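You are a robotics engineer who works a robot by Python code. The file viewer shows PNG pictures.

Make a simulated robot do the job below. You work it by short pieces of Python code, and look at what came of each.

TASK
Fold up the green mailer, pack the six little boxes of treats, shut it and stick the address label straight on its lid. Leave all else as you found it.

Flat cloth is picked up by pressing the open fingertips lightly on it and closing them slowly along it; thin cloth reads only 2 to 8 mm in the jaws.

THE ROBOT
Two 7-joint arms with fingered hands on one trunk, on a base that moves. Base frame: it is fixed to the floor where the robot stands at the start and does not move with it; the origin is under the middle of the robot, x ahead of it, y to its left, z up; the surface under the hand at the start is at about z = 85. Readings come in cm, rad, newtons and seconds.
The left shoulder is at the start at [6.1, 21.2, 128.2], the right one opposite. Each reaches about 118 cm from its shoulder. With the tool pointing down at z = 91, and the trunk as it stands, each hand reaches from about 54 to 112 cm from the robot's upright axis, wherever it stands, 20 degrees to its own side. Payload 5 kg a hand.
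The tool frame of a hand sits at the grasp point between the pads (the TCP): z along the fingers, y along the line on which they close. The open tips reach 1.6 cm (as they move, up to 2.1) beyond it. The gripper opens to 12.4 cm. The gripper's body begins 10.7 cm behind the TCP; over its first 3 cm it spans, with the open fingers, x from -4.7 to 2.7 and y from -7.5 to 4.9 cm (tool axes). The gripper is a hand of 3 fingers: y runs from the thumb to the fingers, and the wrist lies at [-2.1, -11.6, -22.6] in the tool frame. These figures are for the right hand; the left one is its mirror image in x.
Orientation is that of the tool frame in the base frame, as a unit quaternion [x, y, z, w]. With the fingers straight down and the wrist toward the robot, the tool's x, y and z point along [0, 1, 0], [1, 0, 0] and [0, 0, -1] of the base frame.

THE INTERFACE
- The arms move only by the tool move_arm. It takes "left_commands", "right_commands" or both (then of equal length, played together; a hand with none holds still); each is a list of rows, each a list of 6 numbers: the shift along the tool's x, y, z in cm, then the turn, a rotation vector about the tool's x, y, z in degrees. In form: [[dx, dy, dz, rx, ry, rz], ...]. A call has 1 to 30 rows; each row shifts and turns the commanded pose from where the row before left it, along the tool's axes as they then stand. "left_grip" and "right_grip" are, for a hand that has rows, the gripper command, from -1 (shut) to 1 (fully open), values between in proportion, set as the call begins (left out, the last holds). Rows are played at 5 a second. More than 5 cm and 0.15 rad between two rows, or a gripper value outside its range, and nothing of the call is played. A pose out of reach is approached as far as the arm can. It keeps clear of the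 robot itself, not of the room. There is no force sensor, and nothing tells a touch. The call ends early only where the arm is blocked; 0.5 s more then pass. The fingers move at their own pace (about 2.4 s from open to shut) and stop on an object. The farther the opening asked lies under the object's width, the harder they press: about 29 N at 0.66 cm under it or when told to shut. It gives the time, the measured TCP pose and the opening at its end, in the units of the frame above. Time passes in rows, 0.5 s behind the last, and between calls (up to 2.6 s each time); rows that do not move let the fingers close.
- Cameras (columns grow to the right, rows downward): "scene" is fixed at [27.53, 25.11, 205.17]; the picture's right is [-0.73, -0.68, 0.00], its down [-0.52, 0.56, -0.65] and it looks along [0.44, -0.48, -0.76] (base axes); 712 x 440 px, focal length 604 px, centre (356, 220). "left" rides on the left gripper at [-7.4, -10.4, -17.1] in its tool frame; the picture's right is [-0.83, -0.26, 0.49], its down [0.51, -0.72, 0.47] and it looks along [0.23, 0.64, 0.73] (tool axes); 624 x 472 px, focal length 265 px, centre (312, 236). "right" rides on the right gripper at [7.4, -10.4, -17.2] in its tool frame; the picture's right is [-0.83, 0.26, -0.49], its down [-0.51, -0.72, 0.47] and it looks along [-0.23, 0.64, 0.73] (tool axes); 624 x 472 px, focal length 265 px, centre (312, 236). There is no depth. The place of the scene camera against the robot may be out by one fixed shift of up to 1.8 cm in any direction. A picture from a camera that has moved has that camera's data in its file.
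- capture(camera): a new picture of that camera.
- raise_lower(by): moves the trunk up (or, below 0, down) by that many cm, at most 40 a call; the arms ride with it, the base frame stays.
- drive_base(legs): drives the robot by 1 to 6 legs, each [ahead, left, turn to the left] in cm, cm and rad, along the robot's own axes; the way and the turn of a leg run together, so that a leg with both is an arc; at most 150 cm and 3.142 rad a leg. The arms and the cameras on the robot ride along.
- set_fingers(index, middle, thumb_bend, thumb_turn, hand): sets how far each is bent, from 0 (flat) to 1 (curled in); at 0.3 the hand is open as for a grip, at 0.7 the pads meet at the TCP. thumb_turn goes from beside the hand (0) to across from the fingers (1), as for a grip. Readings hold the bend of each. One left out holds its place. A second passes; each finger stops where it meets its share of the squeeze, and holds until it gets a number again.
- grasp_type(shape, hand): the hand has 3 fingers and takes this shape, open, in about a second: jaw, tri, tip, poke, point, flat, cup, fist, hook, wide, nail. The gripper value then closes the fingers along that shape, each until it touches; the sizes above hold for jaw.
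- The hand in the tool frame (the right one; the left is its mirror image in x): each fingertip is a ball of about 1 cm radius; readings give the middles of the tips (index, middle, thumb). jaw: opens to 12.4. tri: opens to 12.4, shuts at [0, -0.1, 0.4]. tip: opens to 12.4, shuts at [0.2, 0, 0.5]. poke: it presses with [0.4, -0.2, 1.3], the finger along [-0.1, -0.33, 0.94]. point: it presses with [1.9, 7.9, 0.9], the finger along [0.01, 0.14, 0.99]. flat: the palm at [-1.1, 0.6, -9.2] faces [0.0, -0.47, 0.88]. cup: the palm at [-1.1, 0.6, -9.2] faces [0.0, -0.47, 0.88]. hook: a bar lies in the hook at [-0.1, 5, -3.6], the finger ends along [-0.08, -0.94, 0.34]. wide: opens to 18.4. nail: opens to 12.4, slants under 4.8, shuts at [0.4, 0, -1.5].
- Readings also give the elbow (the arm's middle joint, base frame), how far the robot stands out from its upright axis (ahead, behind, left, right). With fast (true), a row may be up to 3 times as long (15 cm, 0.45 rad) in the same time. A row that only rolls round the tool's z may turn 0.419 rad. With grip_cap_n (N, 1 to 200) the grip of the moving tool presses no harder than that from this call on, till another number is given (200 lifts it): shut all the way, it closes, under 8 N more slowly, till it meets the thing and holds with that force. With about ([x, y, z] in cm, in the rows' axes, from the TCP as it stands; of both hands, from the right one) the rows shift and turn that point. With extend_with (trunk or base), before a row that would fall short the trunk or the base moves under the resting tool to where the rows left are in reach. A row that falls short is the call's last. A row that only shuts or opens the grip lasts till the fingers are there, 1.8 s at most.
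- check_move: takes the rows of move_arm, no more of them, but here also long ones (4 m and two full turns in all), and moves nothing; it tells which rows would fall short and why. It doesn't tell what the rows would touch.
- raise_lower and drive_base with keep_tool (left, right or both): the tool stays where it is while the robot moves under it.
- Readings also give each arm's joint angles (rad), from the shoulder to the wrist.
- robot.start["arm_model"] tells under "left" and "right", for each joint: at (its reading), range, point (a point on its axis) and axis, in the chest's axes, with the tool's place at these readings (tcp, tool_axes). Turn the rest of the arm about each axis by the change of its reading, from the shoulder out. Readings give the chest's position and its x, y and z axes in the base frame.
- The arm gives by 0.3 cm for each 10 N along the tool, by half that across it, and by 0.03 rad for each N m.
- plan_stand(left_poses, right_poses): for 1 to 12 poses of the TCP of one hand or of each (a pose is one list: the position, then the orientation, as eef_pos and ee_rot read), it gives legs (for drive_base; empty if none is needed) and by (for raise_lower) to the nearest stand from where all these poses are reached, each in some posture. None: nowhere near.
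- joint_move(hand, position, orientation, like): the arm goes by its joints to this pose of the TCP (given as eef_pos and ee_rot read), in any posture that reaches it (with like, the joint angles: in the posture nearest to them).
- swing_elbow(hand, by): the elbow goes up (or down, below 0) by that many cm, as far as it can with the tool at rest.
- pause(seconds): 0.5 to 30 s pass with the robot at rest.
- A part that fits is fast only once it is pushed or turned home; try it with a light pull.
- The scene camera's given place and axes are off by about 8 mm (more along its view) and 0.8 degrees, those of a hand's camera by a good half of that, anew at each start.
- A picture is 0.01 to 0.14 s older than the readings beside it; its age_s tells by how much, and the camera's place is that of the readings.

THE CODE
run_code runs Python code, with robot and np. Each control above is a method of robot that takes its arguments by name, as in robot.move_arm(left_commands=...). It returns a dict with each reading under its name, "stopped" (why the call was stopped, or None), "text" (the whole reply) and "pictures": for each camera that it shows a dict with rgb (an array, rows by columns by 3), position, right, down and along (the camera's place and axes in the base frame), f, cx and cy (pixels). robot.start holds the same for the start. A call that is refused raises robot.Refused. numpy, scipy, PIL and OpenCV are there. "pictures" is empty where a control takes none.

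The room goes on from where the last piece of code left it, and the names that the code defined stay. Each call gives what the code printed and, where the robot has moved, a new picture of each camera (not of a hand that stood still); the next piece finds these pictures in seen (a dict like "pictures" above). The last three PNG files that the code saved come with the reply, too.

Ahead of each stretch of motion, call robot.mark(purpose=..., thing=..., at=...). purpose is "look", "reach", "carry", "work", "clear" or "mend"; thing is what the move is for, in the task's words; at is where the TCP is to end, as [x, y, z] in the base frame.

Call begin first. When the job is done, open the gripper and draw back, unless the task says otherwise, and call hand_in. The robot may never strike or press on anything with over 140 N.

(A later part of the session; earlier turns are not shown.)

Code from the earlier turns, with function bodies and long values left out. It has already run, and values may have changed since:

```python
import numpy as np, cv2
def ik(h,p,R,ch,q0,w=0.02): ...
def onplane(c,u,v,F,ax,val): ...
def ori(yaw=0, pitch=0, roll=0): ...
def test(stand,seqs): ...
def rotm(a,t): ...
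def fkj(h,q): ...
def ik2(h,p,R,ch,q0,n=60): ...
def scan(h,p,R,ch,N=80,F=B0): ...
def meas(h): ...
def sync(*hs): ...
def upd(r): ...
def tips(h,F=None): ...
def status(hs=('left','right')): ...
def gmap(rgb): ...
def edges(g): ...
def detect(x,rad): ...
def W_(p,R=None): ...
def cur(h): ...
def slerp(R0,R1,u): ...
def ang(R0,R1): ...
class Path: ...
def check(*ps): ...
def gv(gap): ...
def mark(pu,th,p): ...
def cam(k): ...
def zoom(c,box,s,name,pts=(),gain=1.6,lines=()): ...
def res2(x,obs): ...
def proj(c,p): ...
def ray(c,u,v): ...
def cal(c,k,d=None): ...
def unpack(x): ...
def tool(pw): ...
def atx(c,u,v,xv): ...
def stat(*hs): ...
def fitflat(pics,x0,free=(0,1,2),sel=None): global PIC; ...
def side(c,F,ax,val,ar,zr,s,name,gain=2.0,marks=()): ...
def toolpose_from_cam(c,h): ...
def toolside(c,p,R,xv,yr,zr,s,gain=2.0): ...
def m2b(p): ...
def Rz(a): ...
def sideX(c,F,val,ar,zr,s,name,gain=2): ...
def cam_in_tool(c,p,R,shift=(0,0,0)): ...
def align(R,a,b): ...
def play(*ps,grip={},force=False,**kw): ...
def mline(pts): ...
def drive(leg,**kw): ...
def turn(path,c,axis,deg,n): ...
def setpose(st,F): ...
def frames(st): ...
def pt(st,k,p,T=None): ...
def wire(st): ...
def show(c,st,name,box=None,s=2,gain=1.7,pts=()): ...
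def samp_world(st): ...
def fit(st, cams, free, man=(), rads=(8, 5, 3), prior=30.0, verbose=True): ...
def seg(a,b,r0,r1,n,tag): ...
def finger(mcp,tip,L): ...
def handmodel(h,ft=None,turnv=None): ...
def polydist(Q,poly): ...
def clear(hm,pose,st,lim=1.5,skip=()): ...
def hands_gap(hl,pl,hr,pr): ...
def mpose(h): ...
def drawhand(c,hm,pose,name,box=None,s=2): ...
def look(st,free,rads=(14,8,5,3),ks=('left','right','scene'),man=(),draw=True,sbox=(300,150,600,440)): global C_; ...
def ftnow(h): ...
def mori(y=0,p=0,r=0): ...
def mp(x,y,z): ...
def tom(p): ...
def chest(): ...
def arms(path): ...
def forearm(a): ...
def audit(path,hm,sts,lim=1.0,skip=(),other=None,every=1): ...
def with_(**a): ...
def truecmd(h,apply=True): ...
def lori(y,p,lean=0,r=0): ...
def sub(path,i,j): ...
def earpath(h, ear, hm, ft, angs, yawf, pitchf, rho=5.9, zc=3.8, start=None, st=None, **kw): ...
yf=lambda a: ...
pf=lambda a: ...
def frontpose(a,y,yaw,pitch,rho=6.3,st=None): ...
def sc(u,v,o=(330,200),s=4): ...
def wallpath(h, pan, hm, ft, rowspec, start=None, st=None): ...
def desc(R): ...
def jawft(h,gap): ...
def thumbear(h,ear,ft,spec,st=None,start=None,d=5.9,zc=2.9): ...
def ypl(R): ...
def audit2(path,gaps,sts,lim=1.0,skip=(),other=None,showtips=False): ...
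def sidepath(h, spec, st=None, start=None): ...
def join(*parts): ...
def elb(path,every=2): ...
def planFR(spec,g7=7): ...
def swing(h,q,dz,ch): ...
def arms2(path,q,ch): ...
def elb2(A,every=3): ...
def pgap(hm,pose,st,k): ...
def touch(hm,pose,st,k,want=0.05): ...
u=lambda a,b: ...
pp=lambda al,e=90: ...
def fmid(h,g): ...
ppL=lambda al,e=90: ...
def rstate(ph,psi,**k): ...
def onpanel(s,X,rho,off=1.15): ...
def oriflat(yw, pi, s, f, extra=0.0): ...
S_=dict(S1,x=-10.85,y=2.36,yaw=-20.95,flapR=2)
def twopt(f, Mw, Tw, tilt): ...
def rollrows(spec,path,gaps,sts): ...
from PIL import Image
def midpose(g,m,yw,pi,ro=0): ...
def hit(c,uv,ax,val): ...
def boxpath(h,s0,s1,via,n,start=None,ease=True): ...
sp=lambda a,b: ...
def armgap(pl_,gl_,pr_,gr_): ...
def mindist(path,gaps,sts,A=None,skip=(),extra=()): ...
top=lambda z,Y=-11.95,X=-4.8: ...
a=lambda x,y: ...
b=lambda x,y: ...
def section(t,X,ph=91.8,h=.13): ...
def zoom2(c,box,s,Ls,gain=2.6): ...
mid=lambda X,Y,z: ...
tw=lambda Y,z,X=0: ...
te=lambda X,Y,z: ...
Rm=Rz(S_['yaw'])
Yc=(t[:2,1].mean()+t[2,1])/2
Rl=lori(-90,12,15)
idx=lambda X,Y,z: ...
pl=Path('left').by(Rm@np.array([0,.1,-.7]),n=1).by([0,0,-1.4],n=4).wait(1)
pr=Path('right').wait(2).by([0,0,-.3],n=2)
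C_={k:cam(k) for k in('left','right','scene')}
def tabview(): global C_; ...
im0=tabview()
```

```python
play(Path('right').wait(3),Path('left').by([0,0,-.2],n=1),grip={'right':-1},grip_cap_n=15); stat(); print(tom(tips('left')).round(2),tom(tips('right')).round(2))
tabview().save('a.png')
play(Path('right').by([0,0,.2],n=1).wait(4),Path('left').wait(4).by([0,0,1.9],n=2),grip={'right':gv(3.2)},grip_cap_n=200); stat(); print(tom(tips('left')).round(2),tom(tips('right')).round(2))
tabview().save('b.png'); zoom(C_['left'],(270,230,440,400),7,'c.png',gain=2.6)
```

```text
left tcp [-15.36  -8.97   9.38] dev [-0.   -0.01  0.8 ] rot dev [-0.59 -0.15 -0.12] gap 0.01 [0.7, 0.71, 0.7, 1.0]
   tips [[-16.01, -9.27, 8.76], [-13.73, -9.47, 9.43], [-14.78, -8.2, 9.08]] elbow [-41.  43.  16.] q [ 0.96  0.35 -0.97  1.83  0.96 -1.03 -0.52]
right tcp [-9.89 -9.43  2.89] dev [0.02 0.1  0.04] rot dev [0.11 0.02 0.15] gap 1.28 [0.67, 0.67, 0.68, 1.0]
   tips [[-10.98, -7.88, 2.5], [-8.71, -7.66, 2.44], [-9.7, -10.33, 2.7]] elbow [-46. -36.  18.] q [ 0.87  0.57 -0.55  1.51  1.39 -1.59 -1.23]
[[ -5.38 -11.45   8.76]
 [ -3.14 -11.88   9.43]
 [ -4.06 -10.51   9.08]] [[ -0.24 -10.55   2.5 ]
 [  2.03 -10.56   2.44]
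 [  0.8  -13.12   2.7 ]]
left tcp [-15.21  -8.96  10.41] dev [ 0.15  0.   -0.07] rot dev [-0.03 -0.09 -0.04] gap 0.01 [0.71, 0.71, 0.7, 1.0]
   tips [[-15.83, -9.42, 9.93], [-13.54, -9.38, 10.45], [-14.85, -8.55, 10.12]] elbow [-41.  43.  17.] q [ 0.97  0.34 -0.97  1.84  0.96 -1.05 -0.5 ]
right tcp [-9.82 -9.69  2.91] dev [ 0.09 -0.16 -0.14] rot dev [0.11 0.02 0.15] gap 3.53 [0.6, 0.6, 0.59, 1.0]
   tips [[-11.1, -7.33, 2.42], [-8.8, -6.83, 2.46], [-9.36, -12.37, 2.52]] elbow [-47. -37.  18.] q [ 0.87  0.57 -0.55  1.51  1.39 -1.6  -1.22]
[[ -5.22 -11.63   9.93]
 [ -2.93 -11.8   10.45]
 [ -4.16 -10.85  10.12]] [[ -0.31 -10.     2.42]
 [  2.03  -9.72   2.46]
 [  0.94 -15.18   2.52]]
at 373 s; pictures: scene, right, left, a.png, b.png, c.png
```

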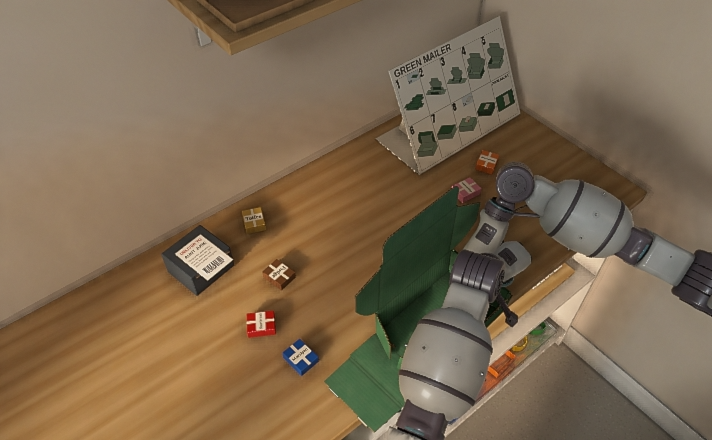

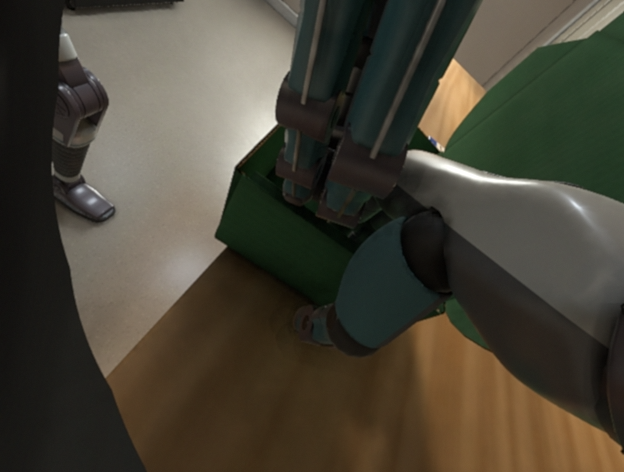

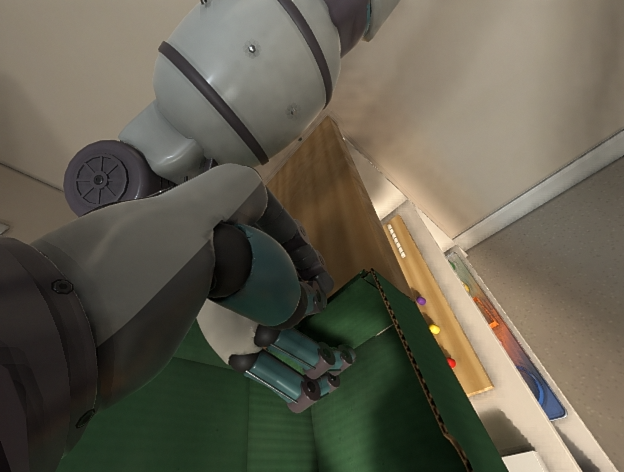

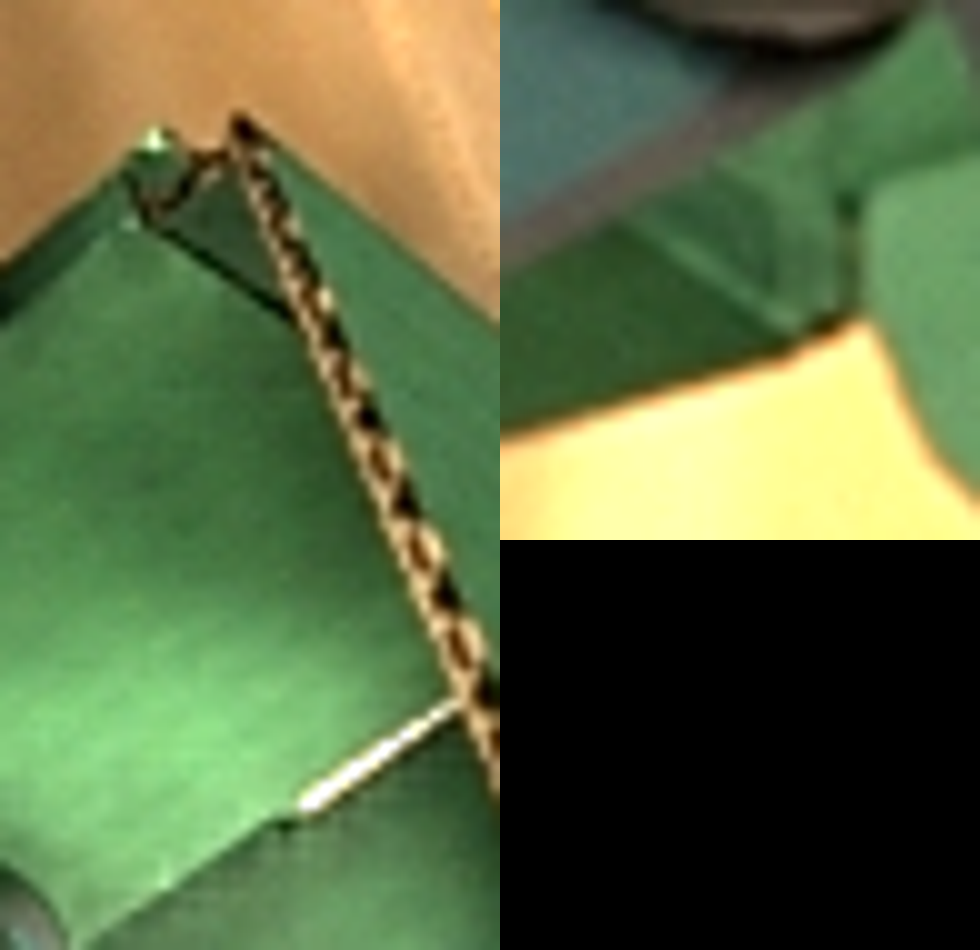

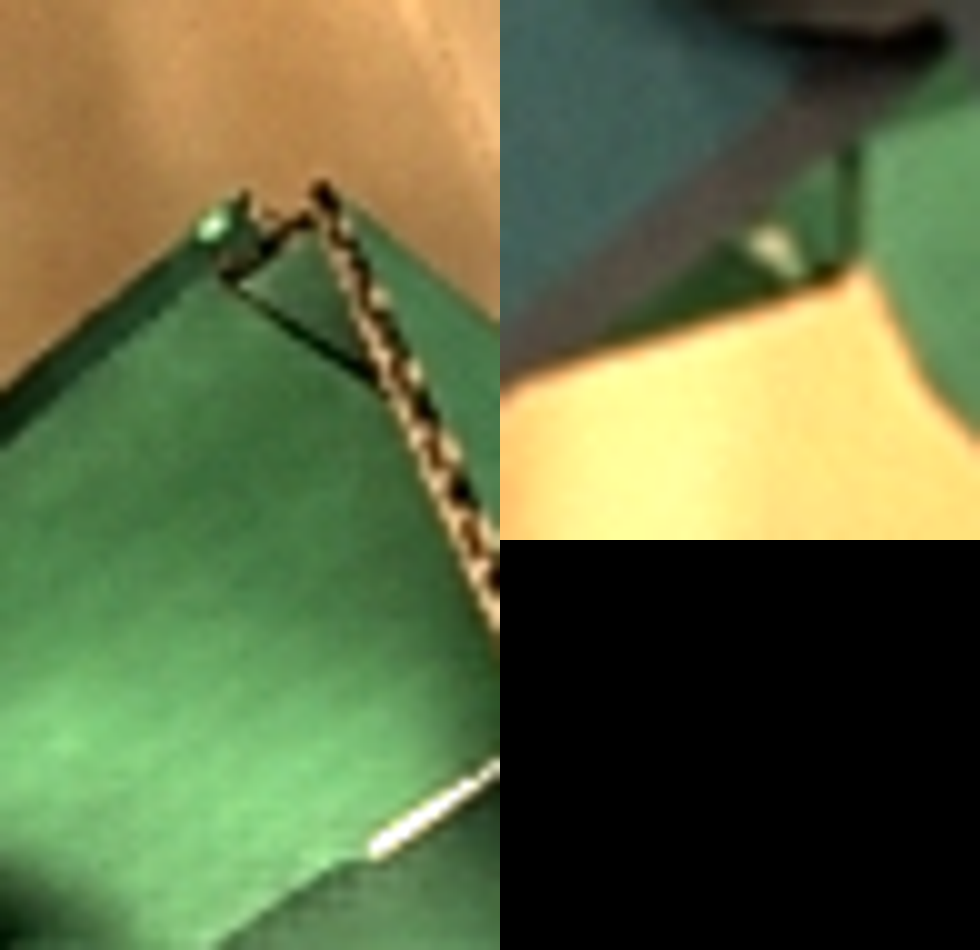

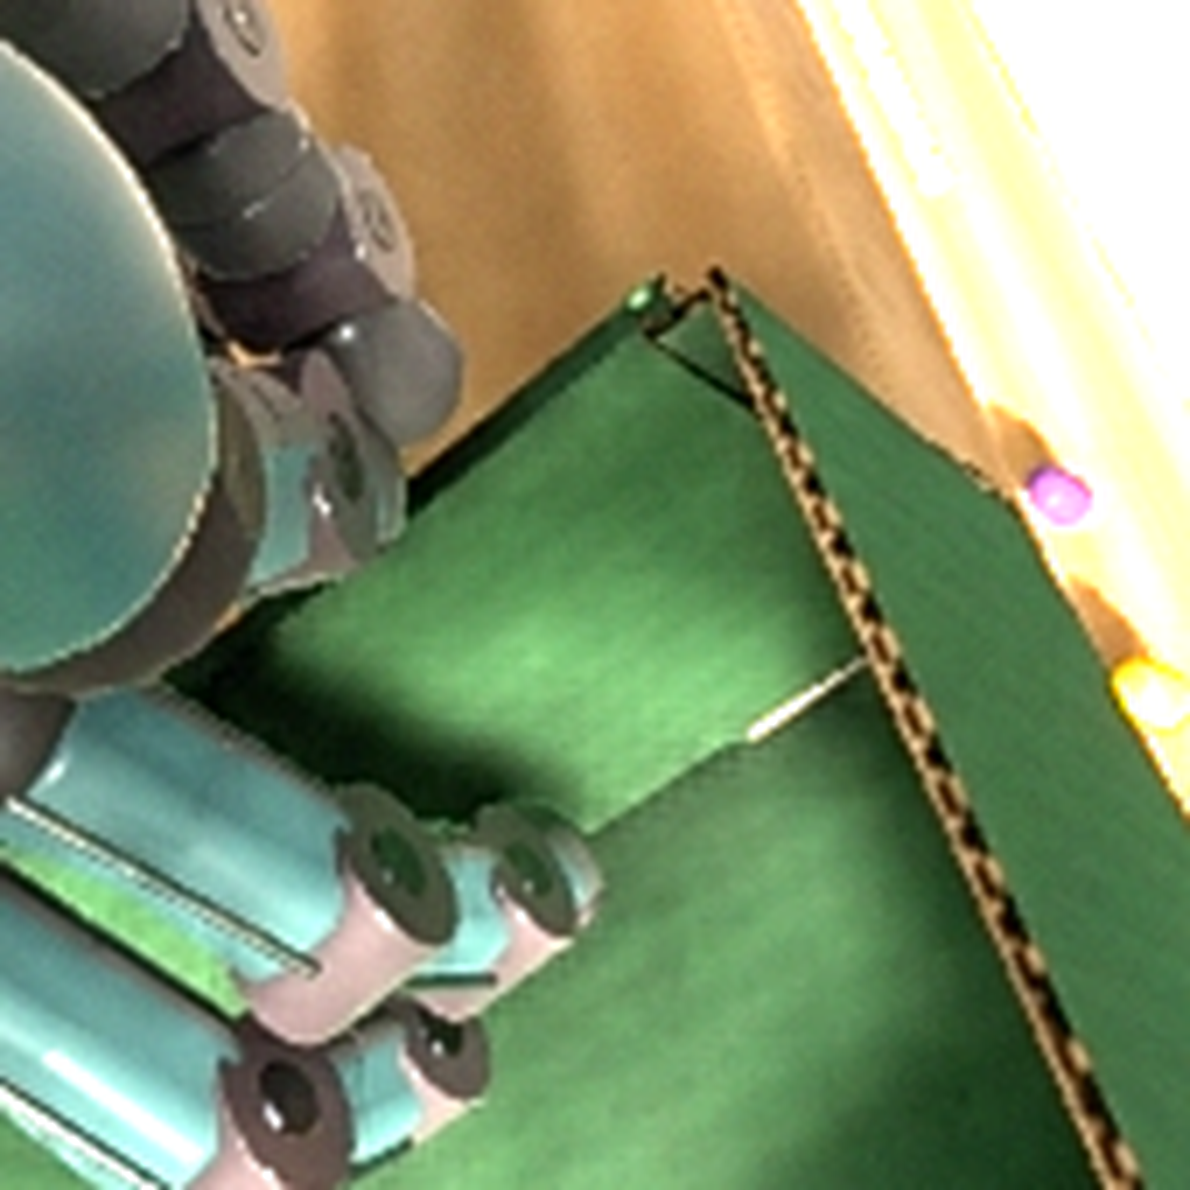

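```python
S_.update(sideR=90,spineR=90,innerR=90,front=84,back=84,lid=4)
S1=look(dict(S_,x=-11.7,y=2.9),['x','y','yaw','front','back','lid'],rads=(8,5,3),draw=False); S_.update(S1); Rm=Rz(S_['yaw'])
print(tom(tips('right')).round(2),tom(cur('right')[0]),ypl(cur('right')[1]))
Sa=dict(S_); Sb=dict(Sa,x=-12.9,y=2.8,yaw=12.5)
pr0=Path('right').to(mp(.8,-12.2,3.2),mori(93,0),n=2).wait(3)
pr1,st1=boxpath('right',Sa,Sb,[],5,start=pr0.P[-1]); pr=Path('right'); pr.P=pr0.P+pr1.P[1:]; sts=[Sa]*6+st1[1:]
S_.update(Sb); Rm=Rz(S_['yaw']); f=jawft('left',12.4); hm=handmodel('left',f,1.0)
q,g,ss=sidepath('left',[(0,0,27.4,1.2,-3.0,62,56,12.4)],Sb); pose,s_,tg=touch(hm,q.P[-1],Sb,'innerL'); pre=(pose[0]+Rm@np.array([-1,3.5,0]),pose[1]); RW=lori(-100,25,14)
S_.update(Sa); Rm=Rz(S_['yaw'])
p,R=cur('left'); W=np.array([-22,16,14.])
pl=Path('left').to(W,RW,via=[p+[-3,3,6]],n=7).to(pre[0],pre[1],via=[W+[-4,14,0],pre[0]+[-9,8,12]],n=10)
gl=[0]+list(np.minimum(12.4,.8*np.arange(1,18))); print(mindist(pl,gl,sts).round(1)); print([x[0] for x in armgap(pl,gl,pr,[3,2,1,.5])][:5]); elb2(arms(pl)); elb2(arms(pr))
print(np.linalg.norm(np.array(pl.rows())[:,:3],axis=1).round(1),np.linalg.norm(np.array(pl.rows())[:,3:],axis=1).max())
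```

```text
186 pts, med res 0.45; x -11.72(0.0), y 3.19(0.0), yaw 5.34(0.1), front 88.18(0.9), back 87.68(0.5), lid 1.26(0.7)
[[ -0.36 -10.54   2.42]
 [  1.98 -10.25   2.46]
 [  0.9  -15.72   2.52]] [  0.62 -12.84   3.05] (np.float64(93.9), np.float64(0.0), np.float64(0.0))
[0.9 3.7 4.5 4.8 4.6 4.3 3.9 5.3 6.3 7.8 7.6 7.1 8.1 8.3 6.2 3.9 1.9 2. ]
[1.2, 1.4, 2.8, 5.1, 8.0]
0:(-41,43,17) 3:(-46,53,18) 6:(-53,63,21) 9:(-65,70,26) 12:(-78,71,26) 15:(-84,63,18)
   min elbow Y 43.3 min margin 0.37 err 0.0003
0:(-47,-37,18) 3:(-46,-36,18) 6:(-46,-36,18) 9:(-45,-36,19)
   min elbow Y -36.7 min margin 0.36 err 0.0003
[3.8 3.9 3.9 3.9 3.9 3.9 3.9 3.9 3.9 3.9 3.9 3.9 3.9 3.9 3.9 3.9 3.9] 4.91455390612105
at 375 s; pictures: none, as the robot has not moved
```

```python
pr0=Path('right').to(mp(.8,-12.35,3.2),mori(93,0),n=2).wait(4)
pr1,st1=boxpath('right',Sa,dict(Sb,yaw=13.5),[],5,start=pr0.P[-1]); pr=Path('right'); pr.P=pr0.P+pr1.P[1:]
mark('reach','left side wall of the green mailer (swung over the table edge by the right hand)',pl.P[-1][0])
play(pl,pr,grip={'left':1,'right':-1},grip_cap_n=20); stat()
S1=look(dict(Sb,front=85,back=84,lid=4),['x','y','yaw','front','back','lid','sideL'],rads=(12,8,5,3),sbox=(290,150,590,440))
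```

```text
left tcp [-26.27  35.27  -8.5 ] dev [ 0.29  0.06 -0.28] rot dev [-0.22 -0.17  0.18] gap 11.67 [0.3, 0.3, 0.34, 0.97]
   tips [[-24.12, 31.47, -2.8], [-22.2, 33.01, -2.74], [-28.7, 38.17, -14.6]] elbow [-82.  56.  10.] q [-0.07  0.57 -0.02  1.61  2.46 -0.89 -2.01]
right tcp [-9.21 -9.18  3.04] dev [ 0.03 -0.16 -0.16] rot dev [-0.11 -0.02  0.16] gap 1.0 [0.68, 0.7, 0.68, 1.0]
   tips [[-10.34, -8.03, 2.59], [-8.04, -7.66, 2.64], [-8.93, -10.27, 2.92]] elbow [-45. -36.  19.] q [ 0.92  0.54 -0.59  1.45  1.41 -1.66 -1.33]
238 pts, med res 0.36; x -11.88(0.0), y 3.00(0.0), yaw 8.47(0.1), front 83.92(0.6), back 86.28(0.6), lid 1.64(0.9), sideL -0.74(0.6)
at 383 s; pictures: scene, right, left, a.png, b.png, c.png
```

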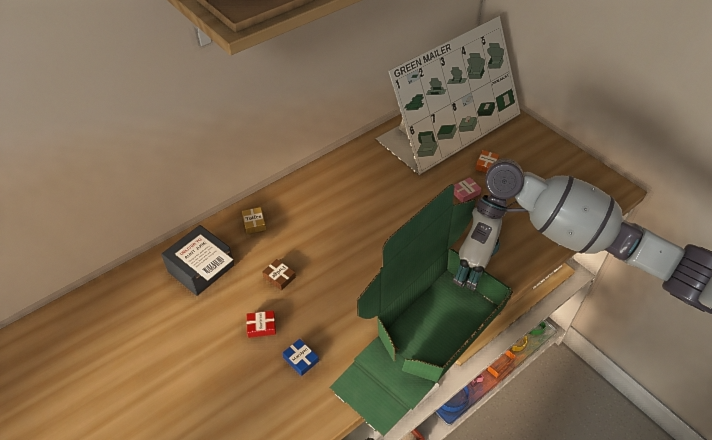

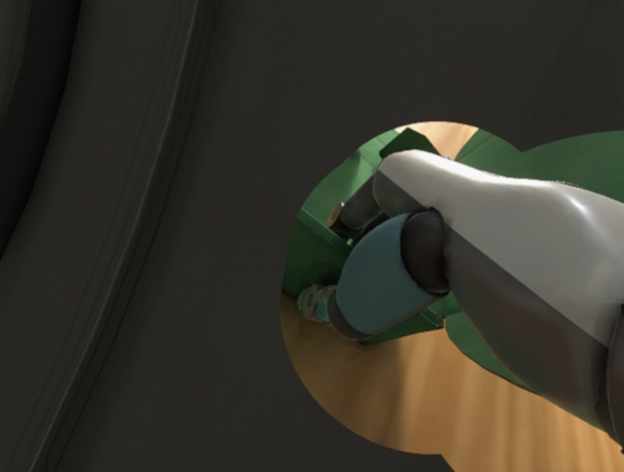

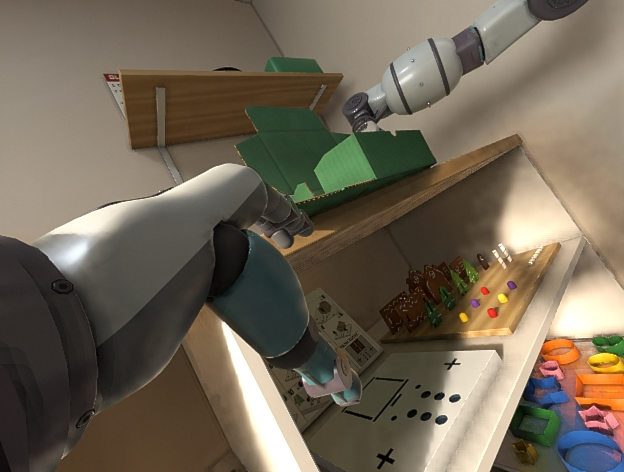

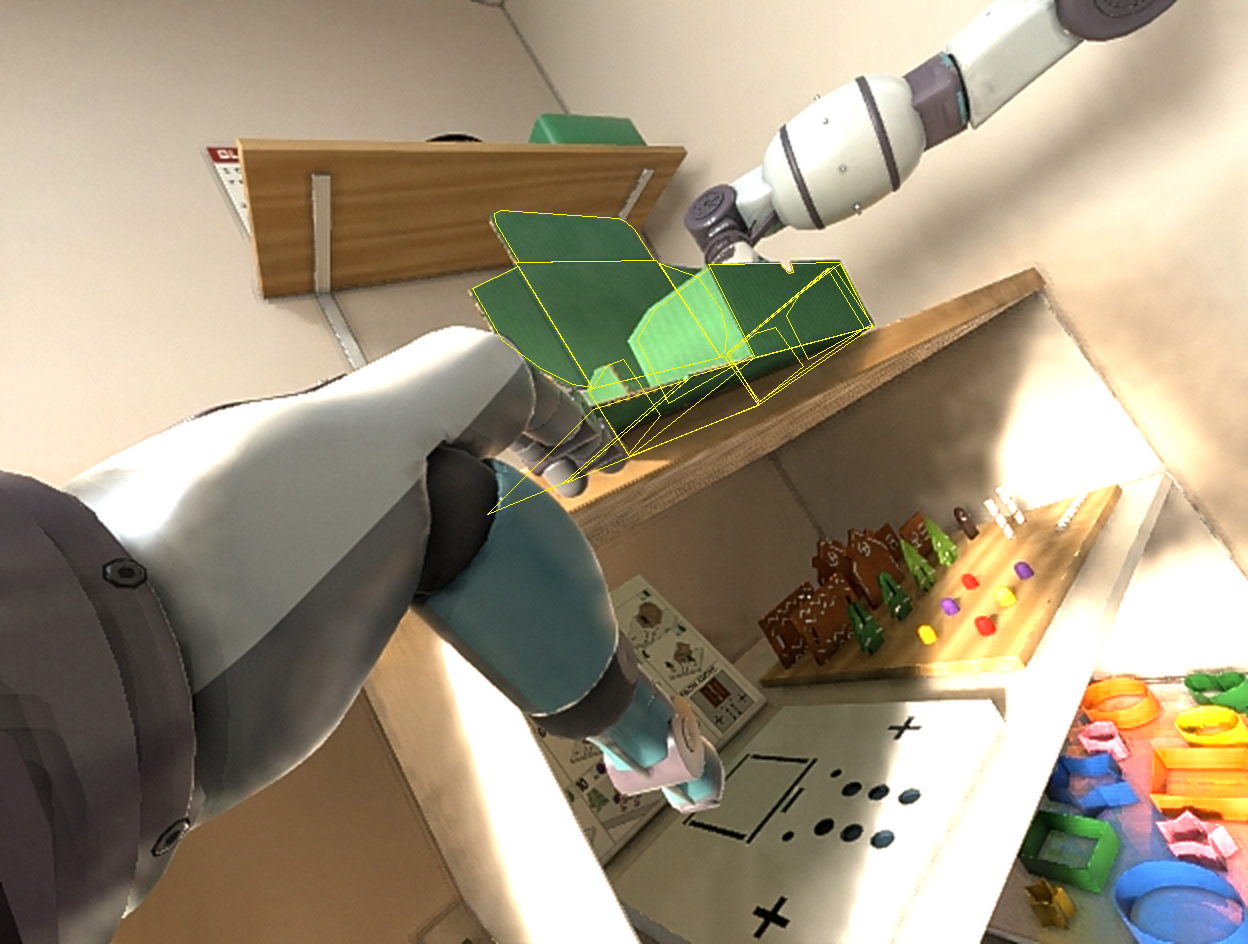

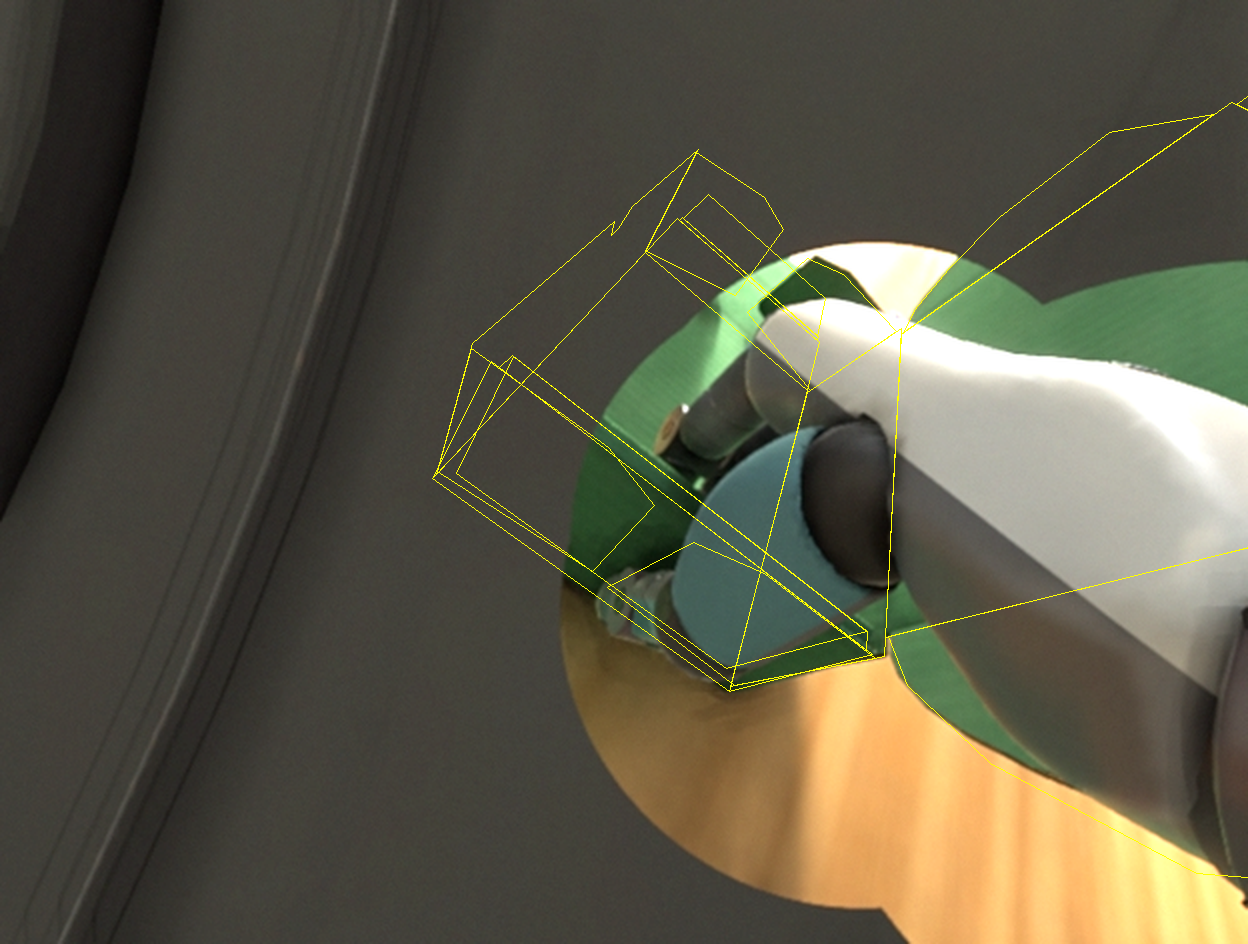

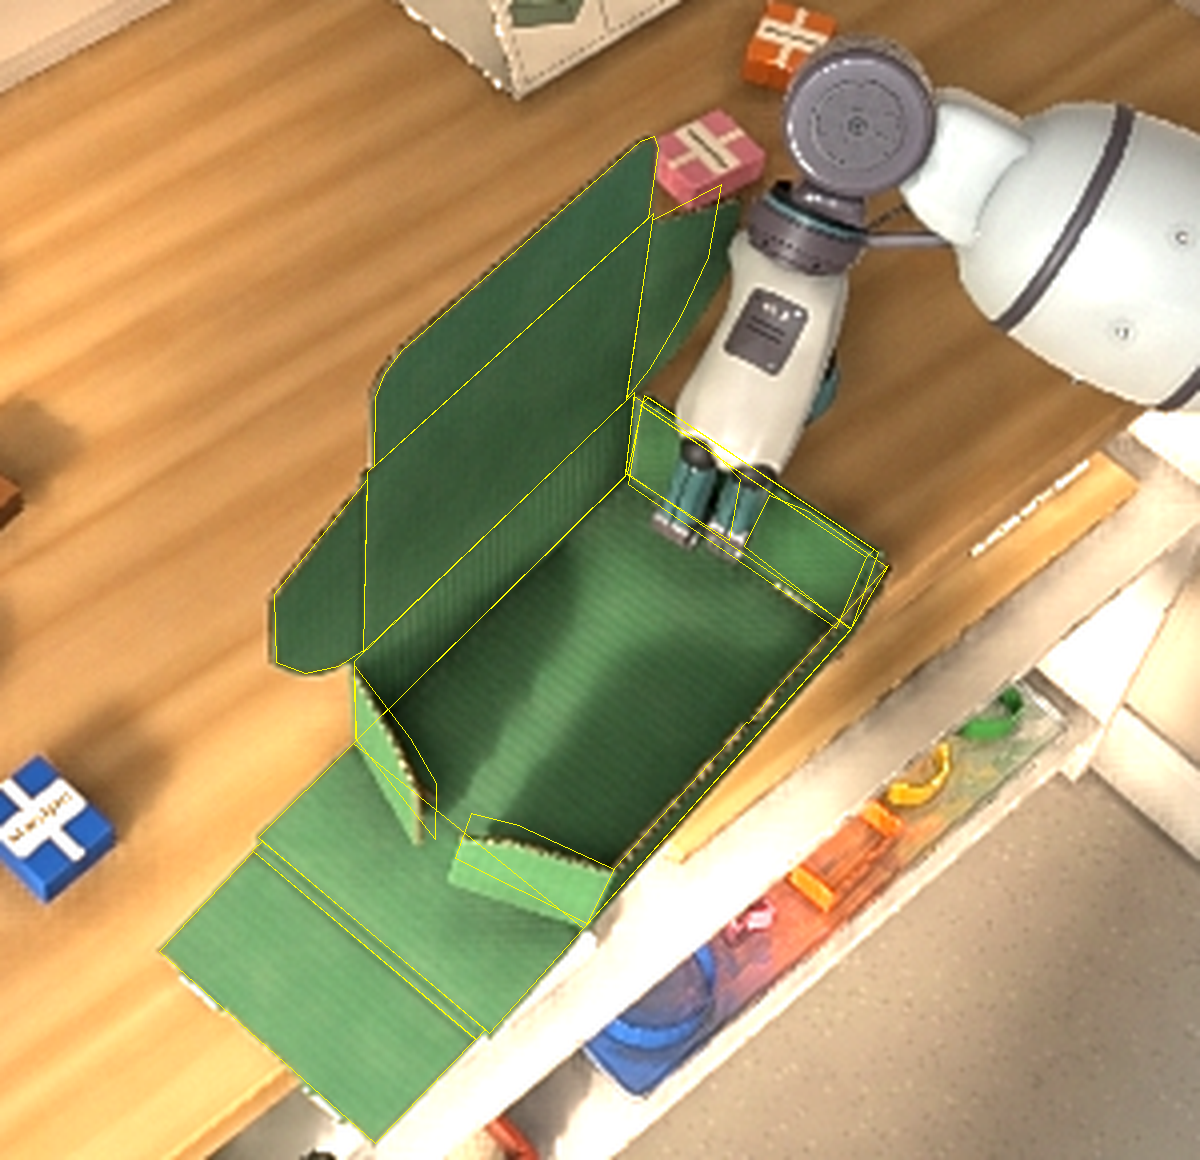

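```python
S_.update(S1); S_.update(earFL=63,earBL=66,back=85,lid=3,sideL=0); Rm=Rz(S_['yaw']); Sa=dict(S_); Sb=dict(Sa,x=Sa['x']-1.3)
pr=Path('right').by([-1.3,0,0],n=3); S_.update(Sb)
f=jawft('left',6); hm=handmodel('left',f,1.0); Rf=mori(0,0,-57); cc=(f[0]+f[2])/2
tf=lambda Y,z=5.4,X=0: mp(X,Y,z)-Rf@cc
for Y in (9.4,9.0,8.6):
    print(Y,tom(f@Rf.T+tf(Y)).round(1).tolist(),clear(hm,(tf(Y),Rf),dict(S_,earFL=138,earBL=138),1.2))
p,R=cur('left')
pl=Path('left').to(tf(18.0),Rf,via=[p+[-5,7,14],tf(26,13)],n=11)
gl=list(np.maximum(6,12.4-.6*np.arange(12))); print(mindist(pl,gl,[Sa,Sa,Sb]).round(1),mindist(pl,[12.4,11.4,10.4,9.4,8.4,7.4,6.4,6],[Sa,Sa,Sb]).round(1)); A=arms(pl); elb2(A); print(A[-1][2].round(2))
print(np.linalg.norm(np.array(pl.rows())[:,:3],axis=1).round(1),np.linalg.norm(np.array(pl.rows())[:,3:],axis=1).max())
```

```text
9.4 [[4.0, 9.1, 5.7], [4.0, 10.4, 3.6], [-4.0, 9.7, 5.1]] earBL/indexT 0.1 earBL/index2 0.2 earBL/index3 0.2 earFL/thumbT 0.4 earBL/middleT 0.8 earBL/middle2 0.9 earBL/middle3 0.9 earFL/thumb3 0.9
9.0 [[4.0, 8.7, 5.7], [4.0, 10.0, 3.6], [-4.0, 9.3, 5.1]] earBL/indexT -0.2 earBL/index3 -0.1 earBL/index2 -0.0 earFL/thumbT 0.2 earBL/middleT 0.5 earBL/middle2 0.6 earBL/middle3 0.6 earFL/thumb3 0.7
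8.6 [[4.0, 8.3, 5.7], [4.0, 9.6, 3.6], [-4.0, 8.9, 5.1]] earBL/index3 -0.4 earBL/indexT -0.4 earBL/index2 -0.3 earFL/thumbT -0.1 earBL/middle3 0.3 earBL/middleT 0.3 earBL/middle2 0.4 earFL/thumb3 0.4
[1.8 1.6 3.1 4.9 5.9 5.9 4.5 4.5 5.4 5.6 3.8 1.8] [1.8 1.7 3.  4.9 5.7 5.5 4.5 4.9 5.6 5.7 3.7 1.8]
0:(-83,56,11) 3:(-85,63,18) 6:(-77,71,26) 9:(-63,73,32)
   min elbow Y 55.6 min margin 0.0 err 0.001
[ 1.09  1.12 -1.51  2.    2.86  0.28 -0.53]
[3. 3. 3. 3. 3. 3. 3. 3. 3. 3. 3.] 6.920907906958102
at 383 s; pictures: none, as the robot has not moved
```

```python
def trypath(pl,gl,sts):
    A=arms(pl); rows=np.array(pl.rows()); d=mindist(pl,gl,sts,A)
    print('n',len(rows),'margin %.2f'%min(a[4] for a in A),'min|q6| %.2f'%min(abs(a[2][5]) for a in A),'q',A[-1][2].round(1),'el',A[-1][0].round(0),'step %.1f %.1f'%(np.linalg.norm(rows[:,:3],axis=1).max(),np.linalg.norm(rows[:,3:],axis=1).max()),'d',d.round(1))
for al,Rw_ in ((45,mori(-50,30,-25)),(45,mori(-60,30,-10)),(40,mori(-45,25,-20))):
    Rf=mori(0,0,-(90-al)); tf=lambda Y,z=5.4,X=0: mp(X,Y,z)-Rf@cc
    pl=Path('left').to(mp(-5,30,7),Rw_,via=[p+[-4,6,9]],n=6).to(tf(17.6),Rf,via=[tf(22,8)],n=7)
    trypath(pl,list(np.maximum(6,12.4-.6*np.arange(14))),[Sa,Sa,Sb])
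```

```text
n 13 margin 0.40 min|q6| 0.13 q [ 0.5  0.9 -0.6  2.1  0.6 -0.7  1.3] el [-63.  66.  20.] step 3.2 8.1 d [1.8 1.7 2.7 4.4 5.6 6.2 4.8 3.9 3.9 4.3 4.5 3.4 2.3 1.4]
n 13 margin 0.40 min|q6| 0.15 q [ 0.4  0.9 -0.6  2.1  0.6 -0.7  1.3] el [-64.  65.  19.] step 3.2 9.5 d [1.8 1.7 2.5 4.1 5.6 6.5 5.2 4.  3.7 4.1 4.3 3.3 2.3 1.4]
n 13 margin 0.40 min|q6| 0.11 q [ 0.4  0.9 -0.6  2.   0.7 -0.6  1.3] el [-64.  66.  20.] step 3.2 7.7 d [1.8 1.6 2.6 4.2 5.4 6.2 5.1 4.1 4.1 4.4 4.6 3.5 2.4 1.4]
at 383 s; pictures: none, as the robot has not moved
```

```python
for al,Rw_,W,n1,n2 in ((50,mori(-70,15,-10),(-5,28,6),6,9),(50,mori(-60,10,-15),(-3,27,6),6,8),(55,mori(-70,20,-5),(-3,26,6),6,9),(50,mori(-65,20,-15),(-1,27,5),6,8)):
    Rf=mori(0,0,-(90-al)); tf=lambda Y,z=5.4,X=0: mp(X,Y,z)-Rf@cc
    pl=Path('left').to(mp(*W),Rw_,via=[p+[-4,6,11]],n=n1).to(tf(17.6),Rf,via=[tf(21,7)],n=n2)
    trypath(pl,list(np.maximum(6,12.4-.6*np.arange(14))),[Sa,Sa,Sb]); print([round(a[2][5],2) for a in arms(pl)])
for Y in (9.4,9.0):
    print(Y,tom(f@Rf.T+tf(Y)).round(1).tolist(),clear(hm,(tf(Y),Rf),dict(S_,earFL=138,earBL=138),1.2))
```

```text
n 15 margin 0.40 min|q6| 0.52 q [ 0.5  0.8 -0.6  2.1  0.6 -0.8  1.2] el [-63.  64.  18.] step 3.4 8.1 d [1.8 1.3 1.9 3.5 4.6 5.3 4.6 3.8 3.5 3.7 3.9 3.3 2.7 2.2 1.8 1.3]
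[np.float64(-0.88), np.float64(-0.78), np.float64(-0.69), np.float64(-0.61), np.float64(-0.56), np.float64(-0.61), np.float64(-0.76), np.float64(-0.69), np.float64(-0.62), np.float64(-0.56), np.float64(-0.52), np.float64(-0.52), np.float64(-0.55), np.float64(-0.62), np.float64(-0.71), np.float64(-0.81)]
n 14 margin 0.40 min|q6| 0.44 q [ 0.5  0.9 -0.7  2.1  0.6 -0.8  1.3] el [-62.  66.  20.] step 3.6 8.1 d [1.8 1.3 2.1 3.7 4.4 4.9 4.2 3.8 3.9 3.7 3.1 2.6 2.2 1.8 1.3]
[np.float64(-0.88), np.float64(-0.75), np.float64(-0.62), np.float64(-0.49), np.float64(-0.44), np.float64(-0.54), np.float64(-0.73), np.float64(-0.66), np.float64(-0.6), np.float64(-0.56), np.float64(-0.54), np.float64(-0.56), np.float64(-0.62), np.float64(-0.69), np.float64(-0.77)]
n 15 margin 0.40 min|q6| 0.47 q [ 0.5  0.8 -0.6  2.1  0.5 -0.9  1.2] el [-62.  63.  18.] step 3.7 8.1 d [1.8 1.4 2.3 4.1 5.3 4.1 3.  2.9 3.2 3.3 2.8 2.4 2.1 1.8 1.6 1.3]
[np.float64(-0.88), np.float64(-0.79), np.float64(-0.69), np.float64(-0.59), np.float64(-0.52), np.float64(-0.53), np.float64(-0.63), np.float64(-0.56), np.float64(-0.5), np.float64(-0.47), np.float64(-0.49), np.float64(-0.54), np.float64(-0.62), np.float64(-0.72), np.float64(-0.82), np.float64(-0.92)]
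n 14 margin 0.40 min|q6| 0.41 q [ 0.5  0.9 -0.7  2.1  0.6 -0.8  1.3] el [-62.  66.  20.] step 3.6 8.4 d [1.8 1.4 2.4 4.  4.6 4.3 2.6 2.3 2.7 3.1 3.1 2.6 2.2 1.7 1.3]
[np.float64(-0.88), np.float64(-0.79), np.float64(-0.71), np.float64(-0.63), np.float64(-0.59), np.float64(-0.64), np.float64(-0.74), np.float64(-0.64), np.float64(-0.54), np.float64(-0.45), np.float64(-0.41), np.float64(-0.45), np.float64(-0.54), np.float64(-0.66), np.float64(-0.78)]
9.4 [[4.0, 9.0, 5.6], [4.0, 10.9, 4.0], [-4.0, 9.8, 5.2]] earBL/index2 -0.0 earBL/index3 -0.0 earBL/indexT 0.0 earFL/thumbT 0.5 earFL/thumb3 0.9 earBL/middle2 1.0 earBL/middle3 1.0 earBL/middleT 1.1
9.0 [[4.0, 8.6, 5.6], [4.0, 10.5, 4.0], [-4.0, 9.4, 5.2]] earBL/index2 -0.3 earBL/index3 -0.3 earBL/indexT -0.2 earFL/thumbT 0.2 earFL/thumb3 0.6 earBL/middle2 0.8 earBL/middle3 0.8 earBL/middleT 0.9
at 383 s; pictures: none, as the robot has not moved
```

```python
Rf=mori(4.5,0,-42); tf=lambda Y,z=5.4,X=0: mp(X,Y,z)-Rf@cc
pl=Path('left').to(mp(-5,28,6),mori(-70,15,-10),via=[p+[-4.5,7,11]],n=6).to(tf(17.9),Rf,via=[tf(21,7)],n=10)
trypath(pl,list(np.maximum(6,12.4-.6*np.arange(14))),[Sa,Sa,Sb])
pr=Path('right').wait(4).by([-1.3,0,0],n=3)
mark('reach','left ears of the green mailer',pl.P[-1][0])
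play(pl,pr,grip={'left':gv(6)}); stat()
S1=look(Sb,['x','y','yaw','front','back','lid','earFL','earBL'],rads=(8,5,3),ks=('left','scene'),sbox=(290,150,590,440))
```

```text
n 16 margin 0.40 min|q6| 0.48 q [ 0.4  0.8 -0.5  2.1  0.5 -0.8  1.3] el [-65.  63.  16.] step 3.5 7.7 d [1.8 1.6 2.3 3.8 4.8 5.3 4.6 3.8 3.5 3.6 3.8 3.9 3.4 2.9 2.6 2.3 1.6]
left tcp [-15.84  21.21   5.18] dev [ 0.07 -0.07 -0.2 ] rot dev [-0.36 -0.31  0.24] gap 6.04 [0.51, 0.51, 0.5, 1.0]
   tips [[-11.73, 21.19, 5.48], [-12.13, 22.92, 3.77], [-19.76, 20.12, 4.92]] elbow [-69.  55.   9.] q [ 0.27  0.58 -0.29  2.11  0.56 -0.95  1.03]
right tcp [-10.48  -9.22   3.16] dev [ 0.06 -0.2  -0.04] rot dev [-0.11 -0.02  0.16] gap 1.11 [0.69, 0.7, 0.68, 1.0]
   tips [[-11.6, -8.07, 2.71], [-9.36, -7.74, 2.86], [-10.19, -10.31, 3.04]] elbow [-46. -36.  18.] q [ 0.89  0.56 -0.58  1.49  1.41 -1.66 -1.31]
159 pts, med res 0.45; x -13.16(0.0), y 2.91(0.0), yaw 8.91(0.1), front 82.82(0.4), back 87.01(0.8), lid 0.87(1.1), earFL 67.01(3.7), earBL 61.53(1.2)
at 387 s; pictures: scene, right, left, a.png, b.png, c.png
```

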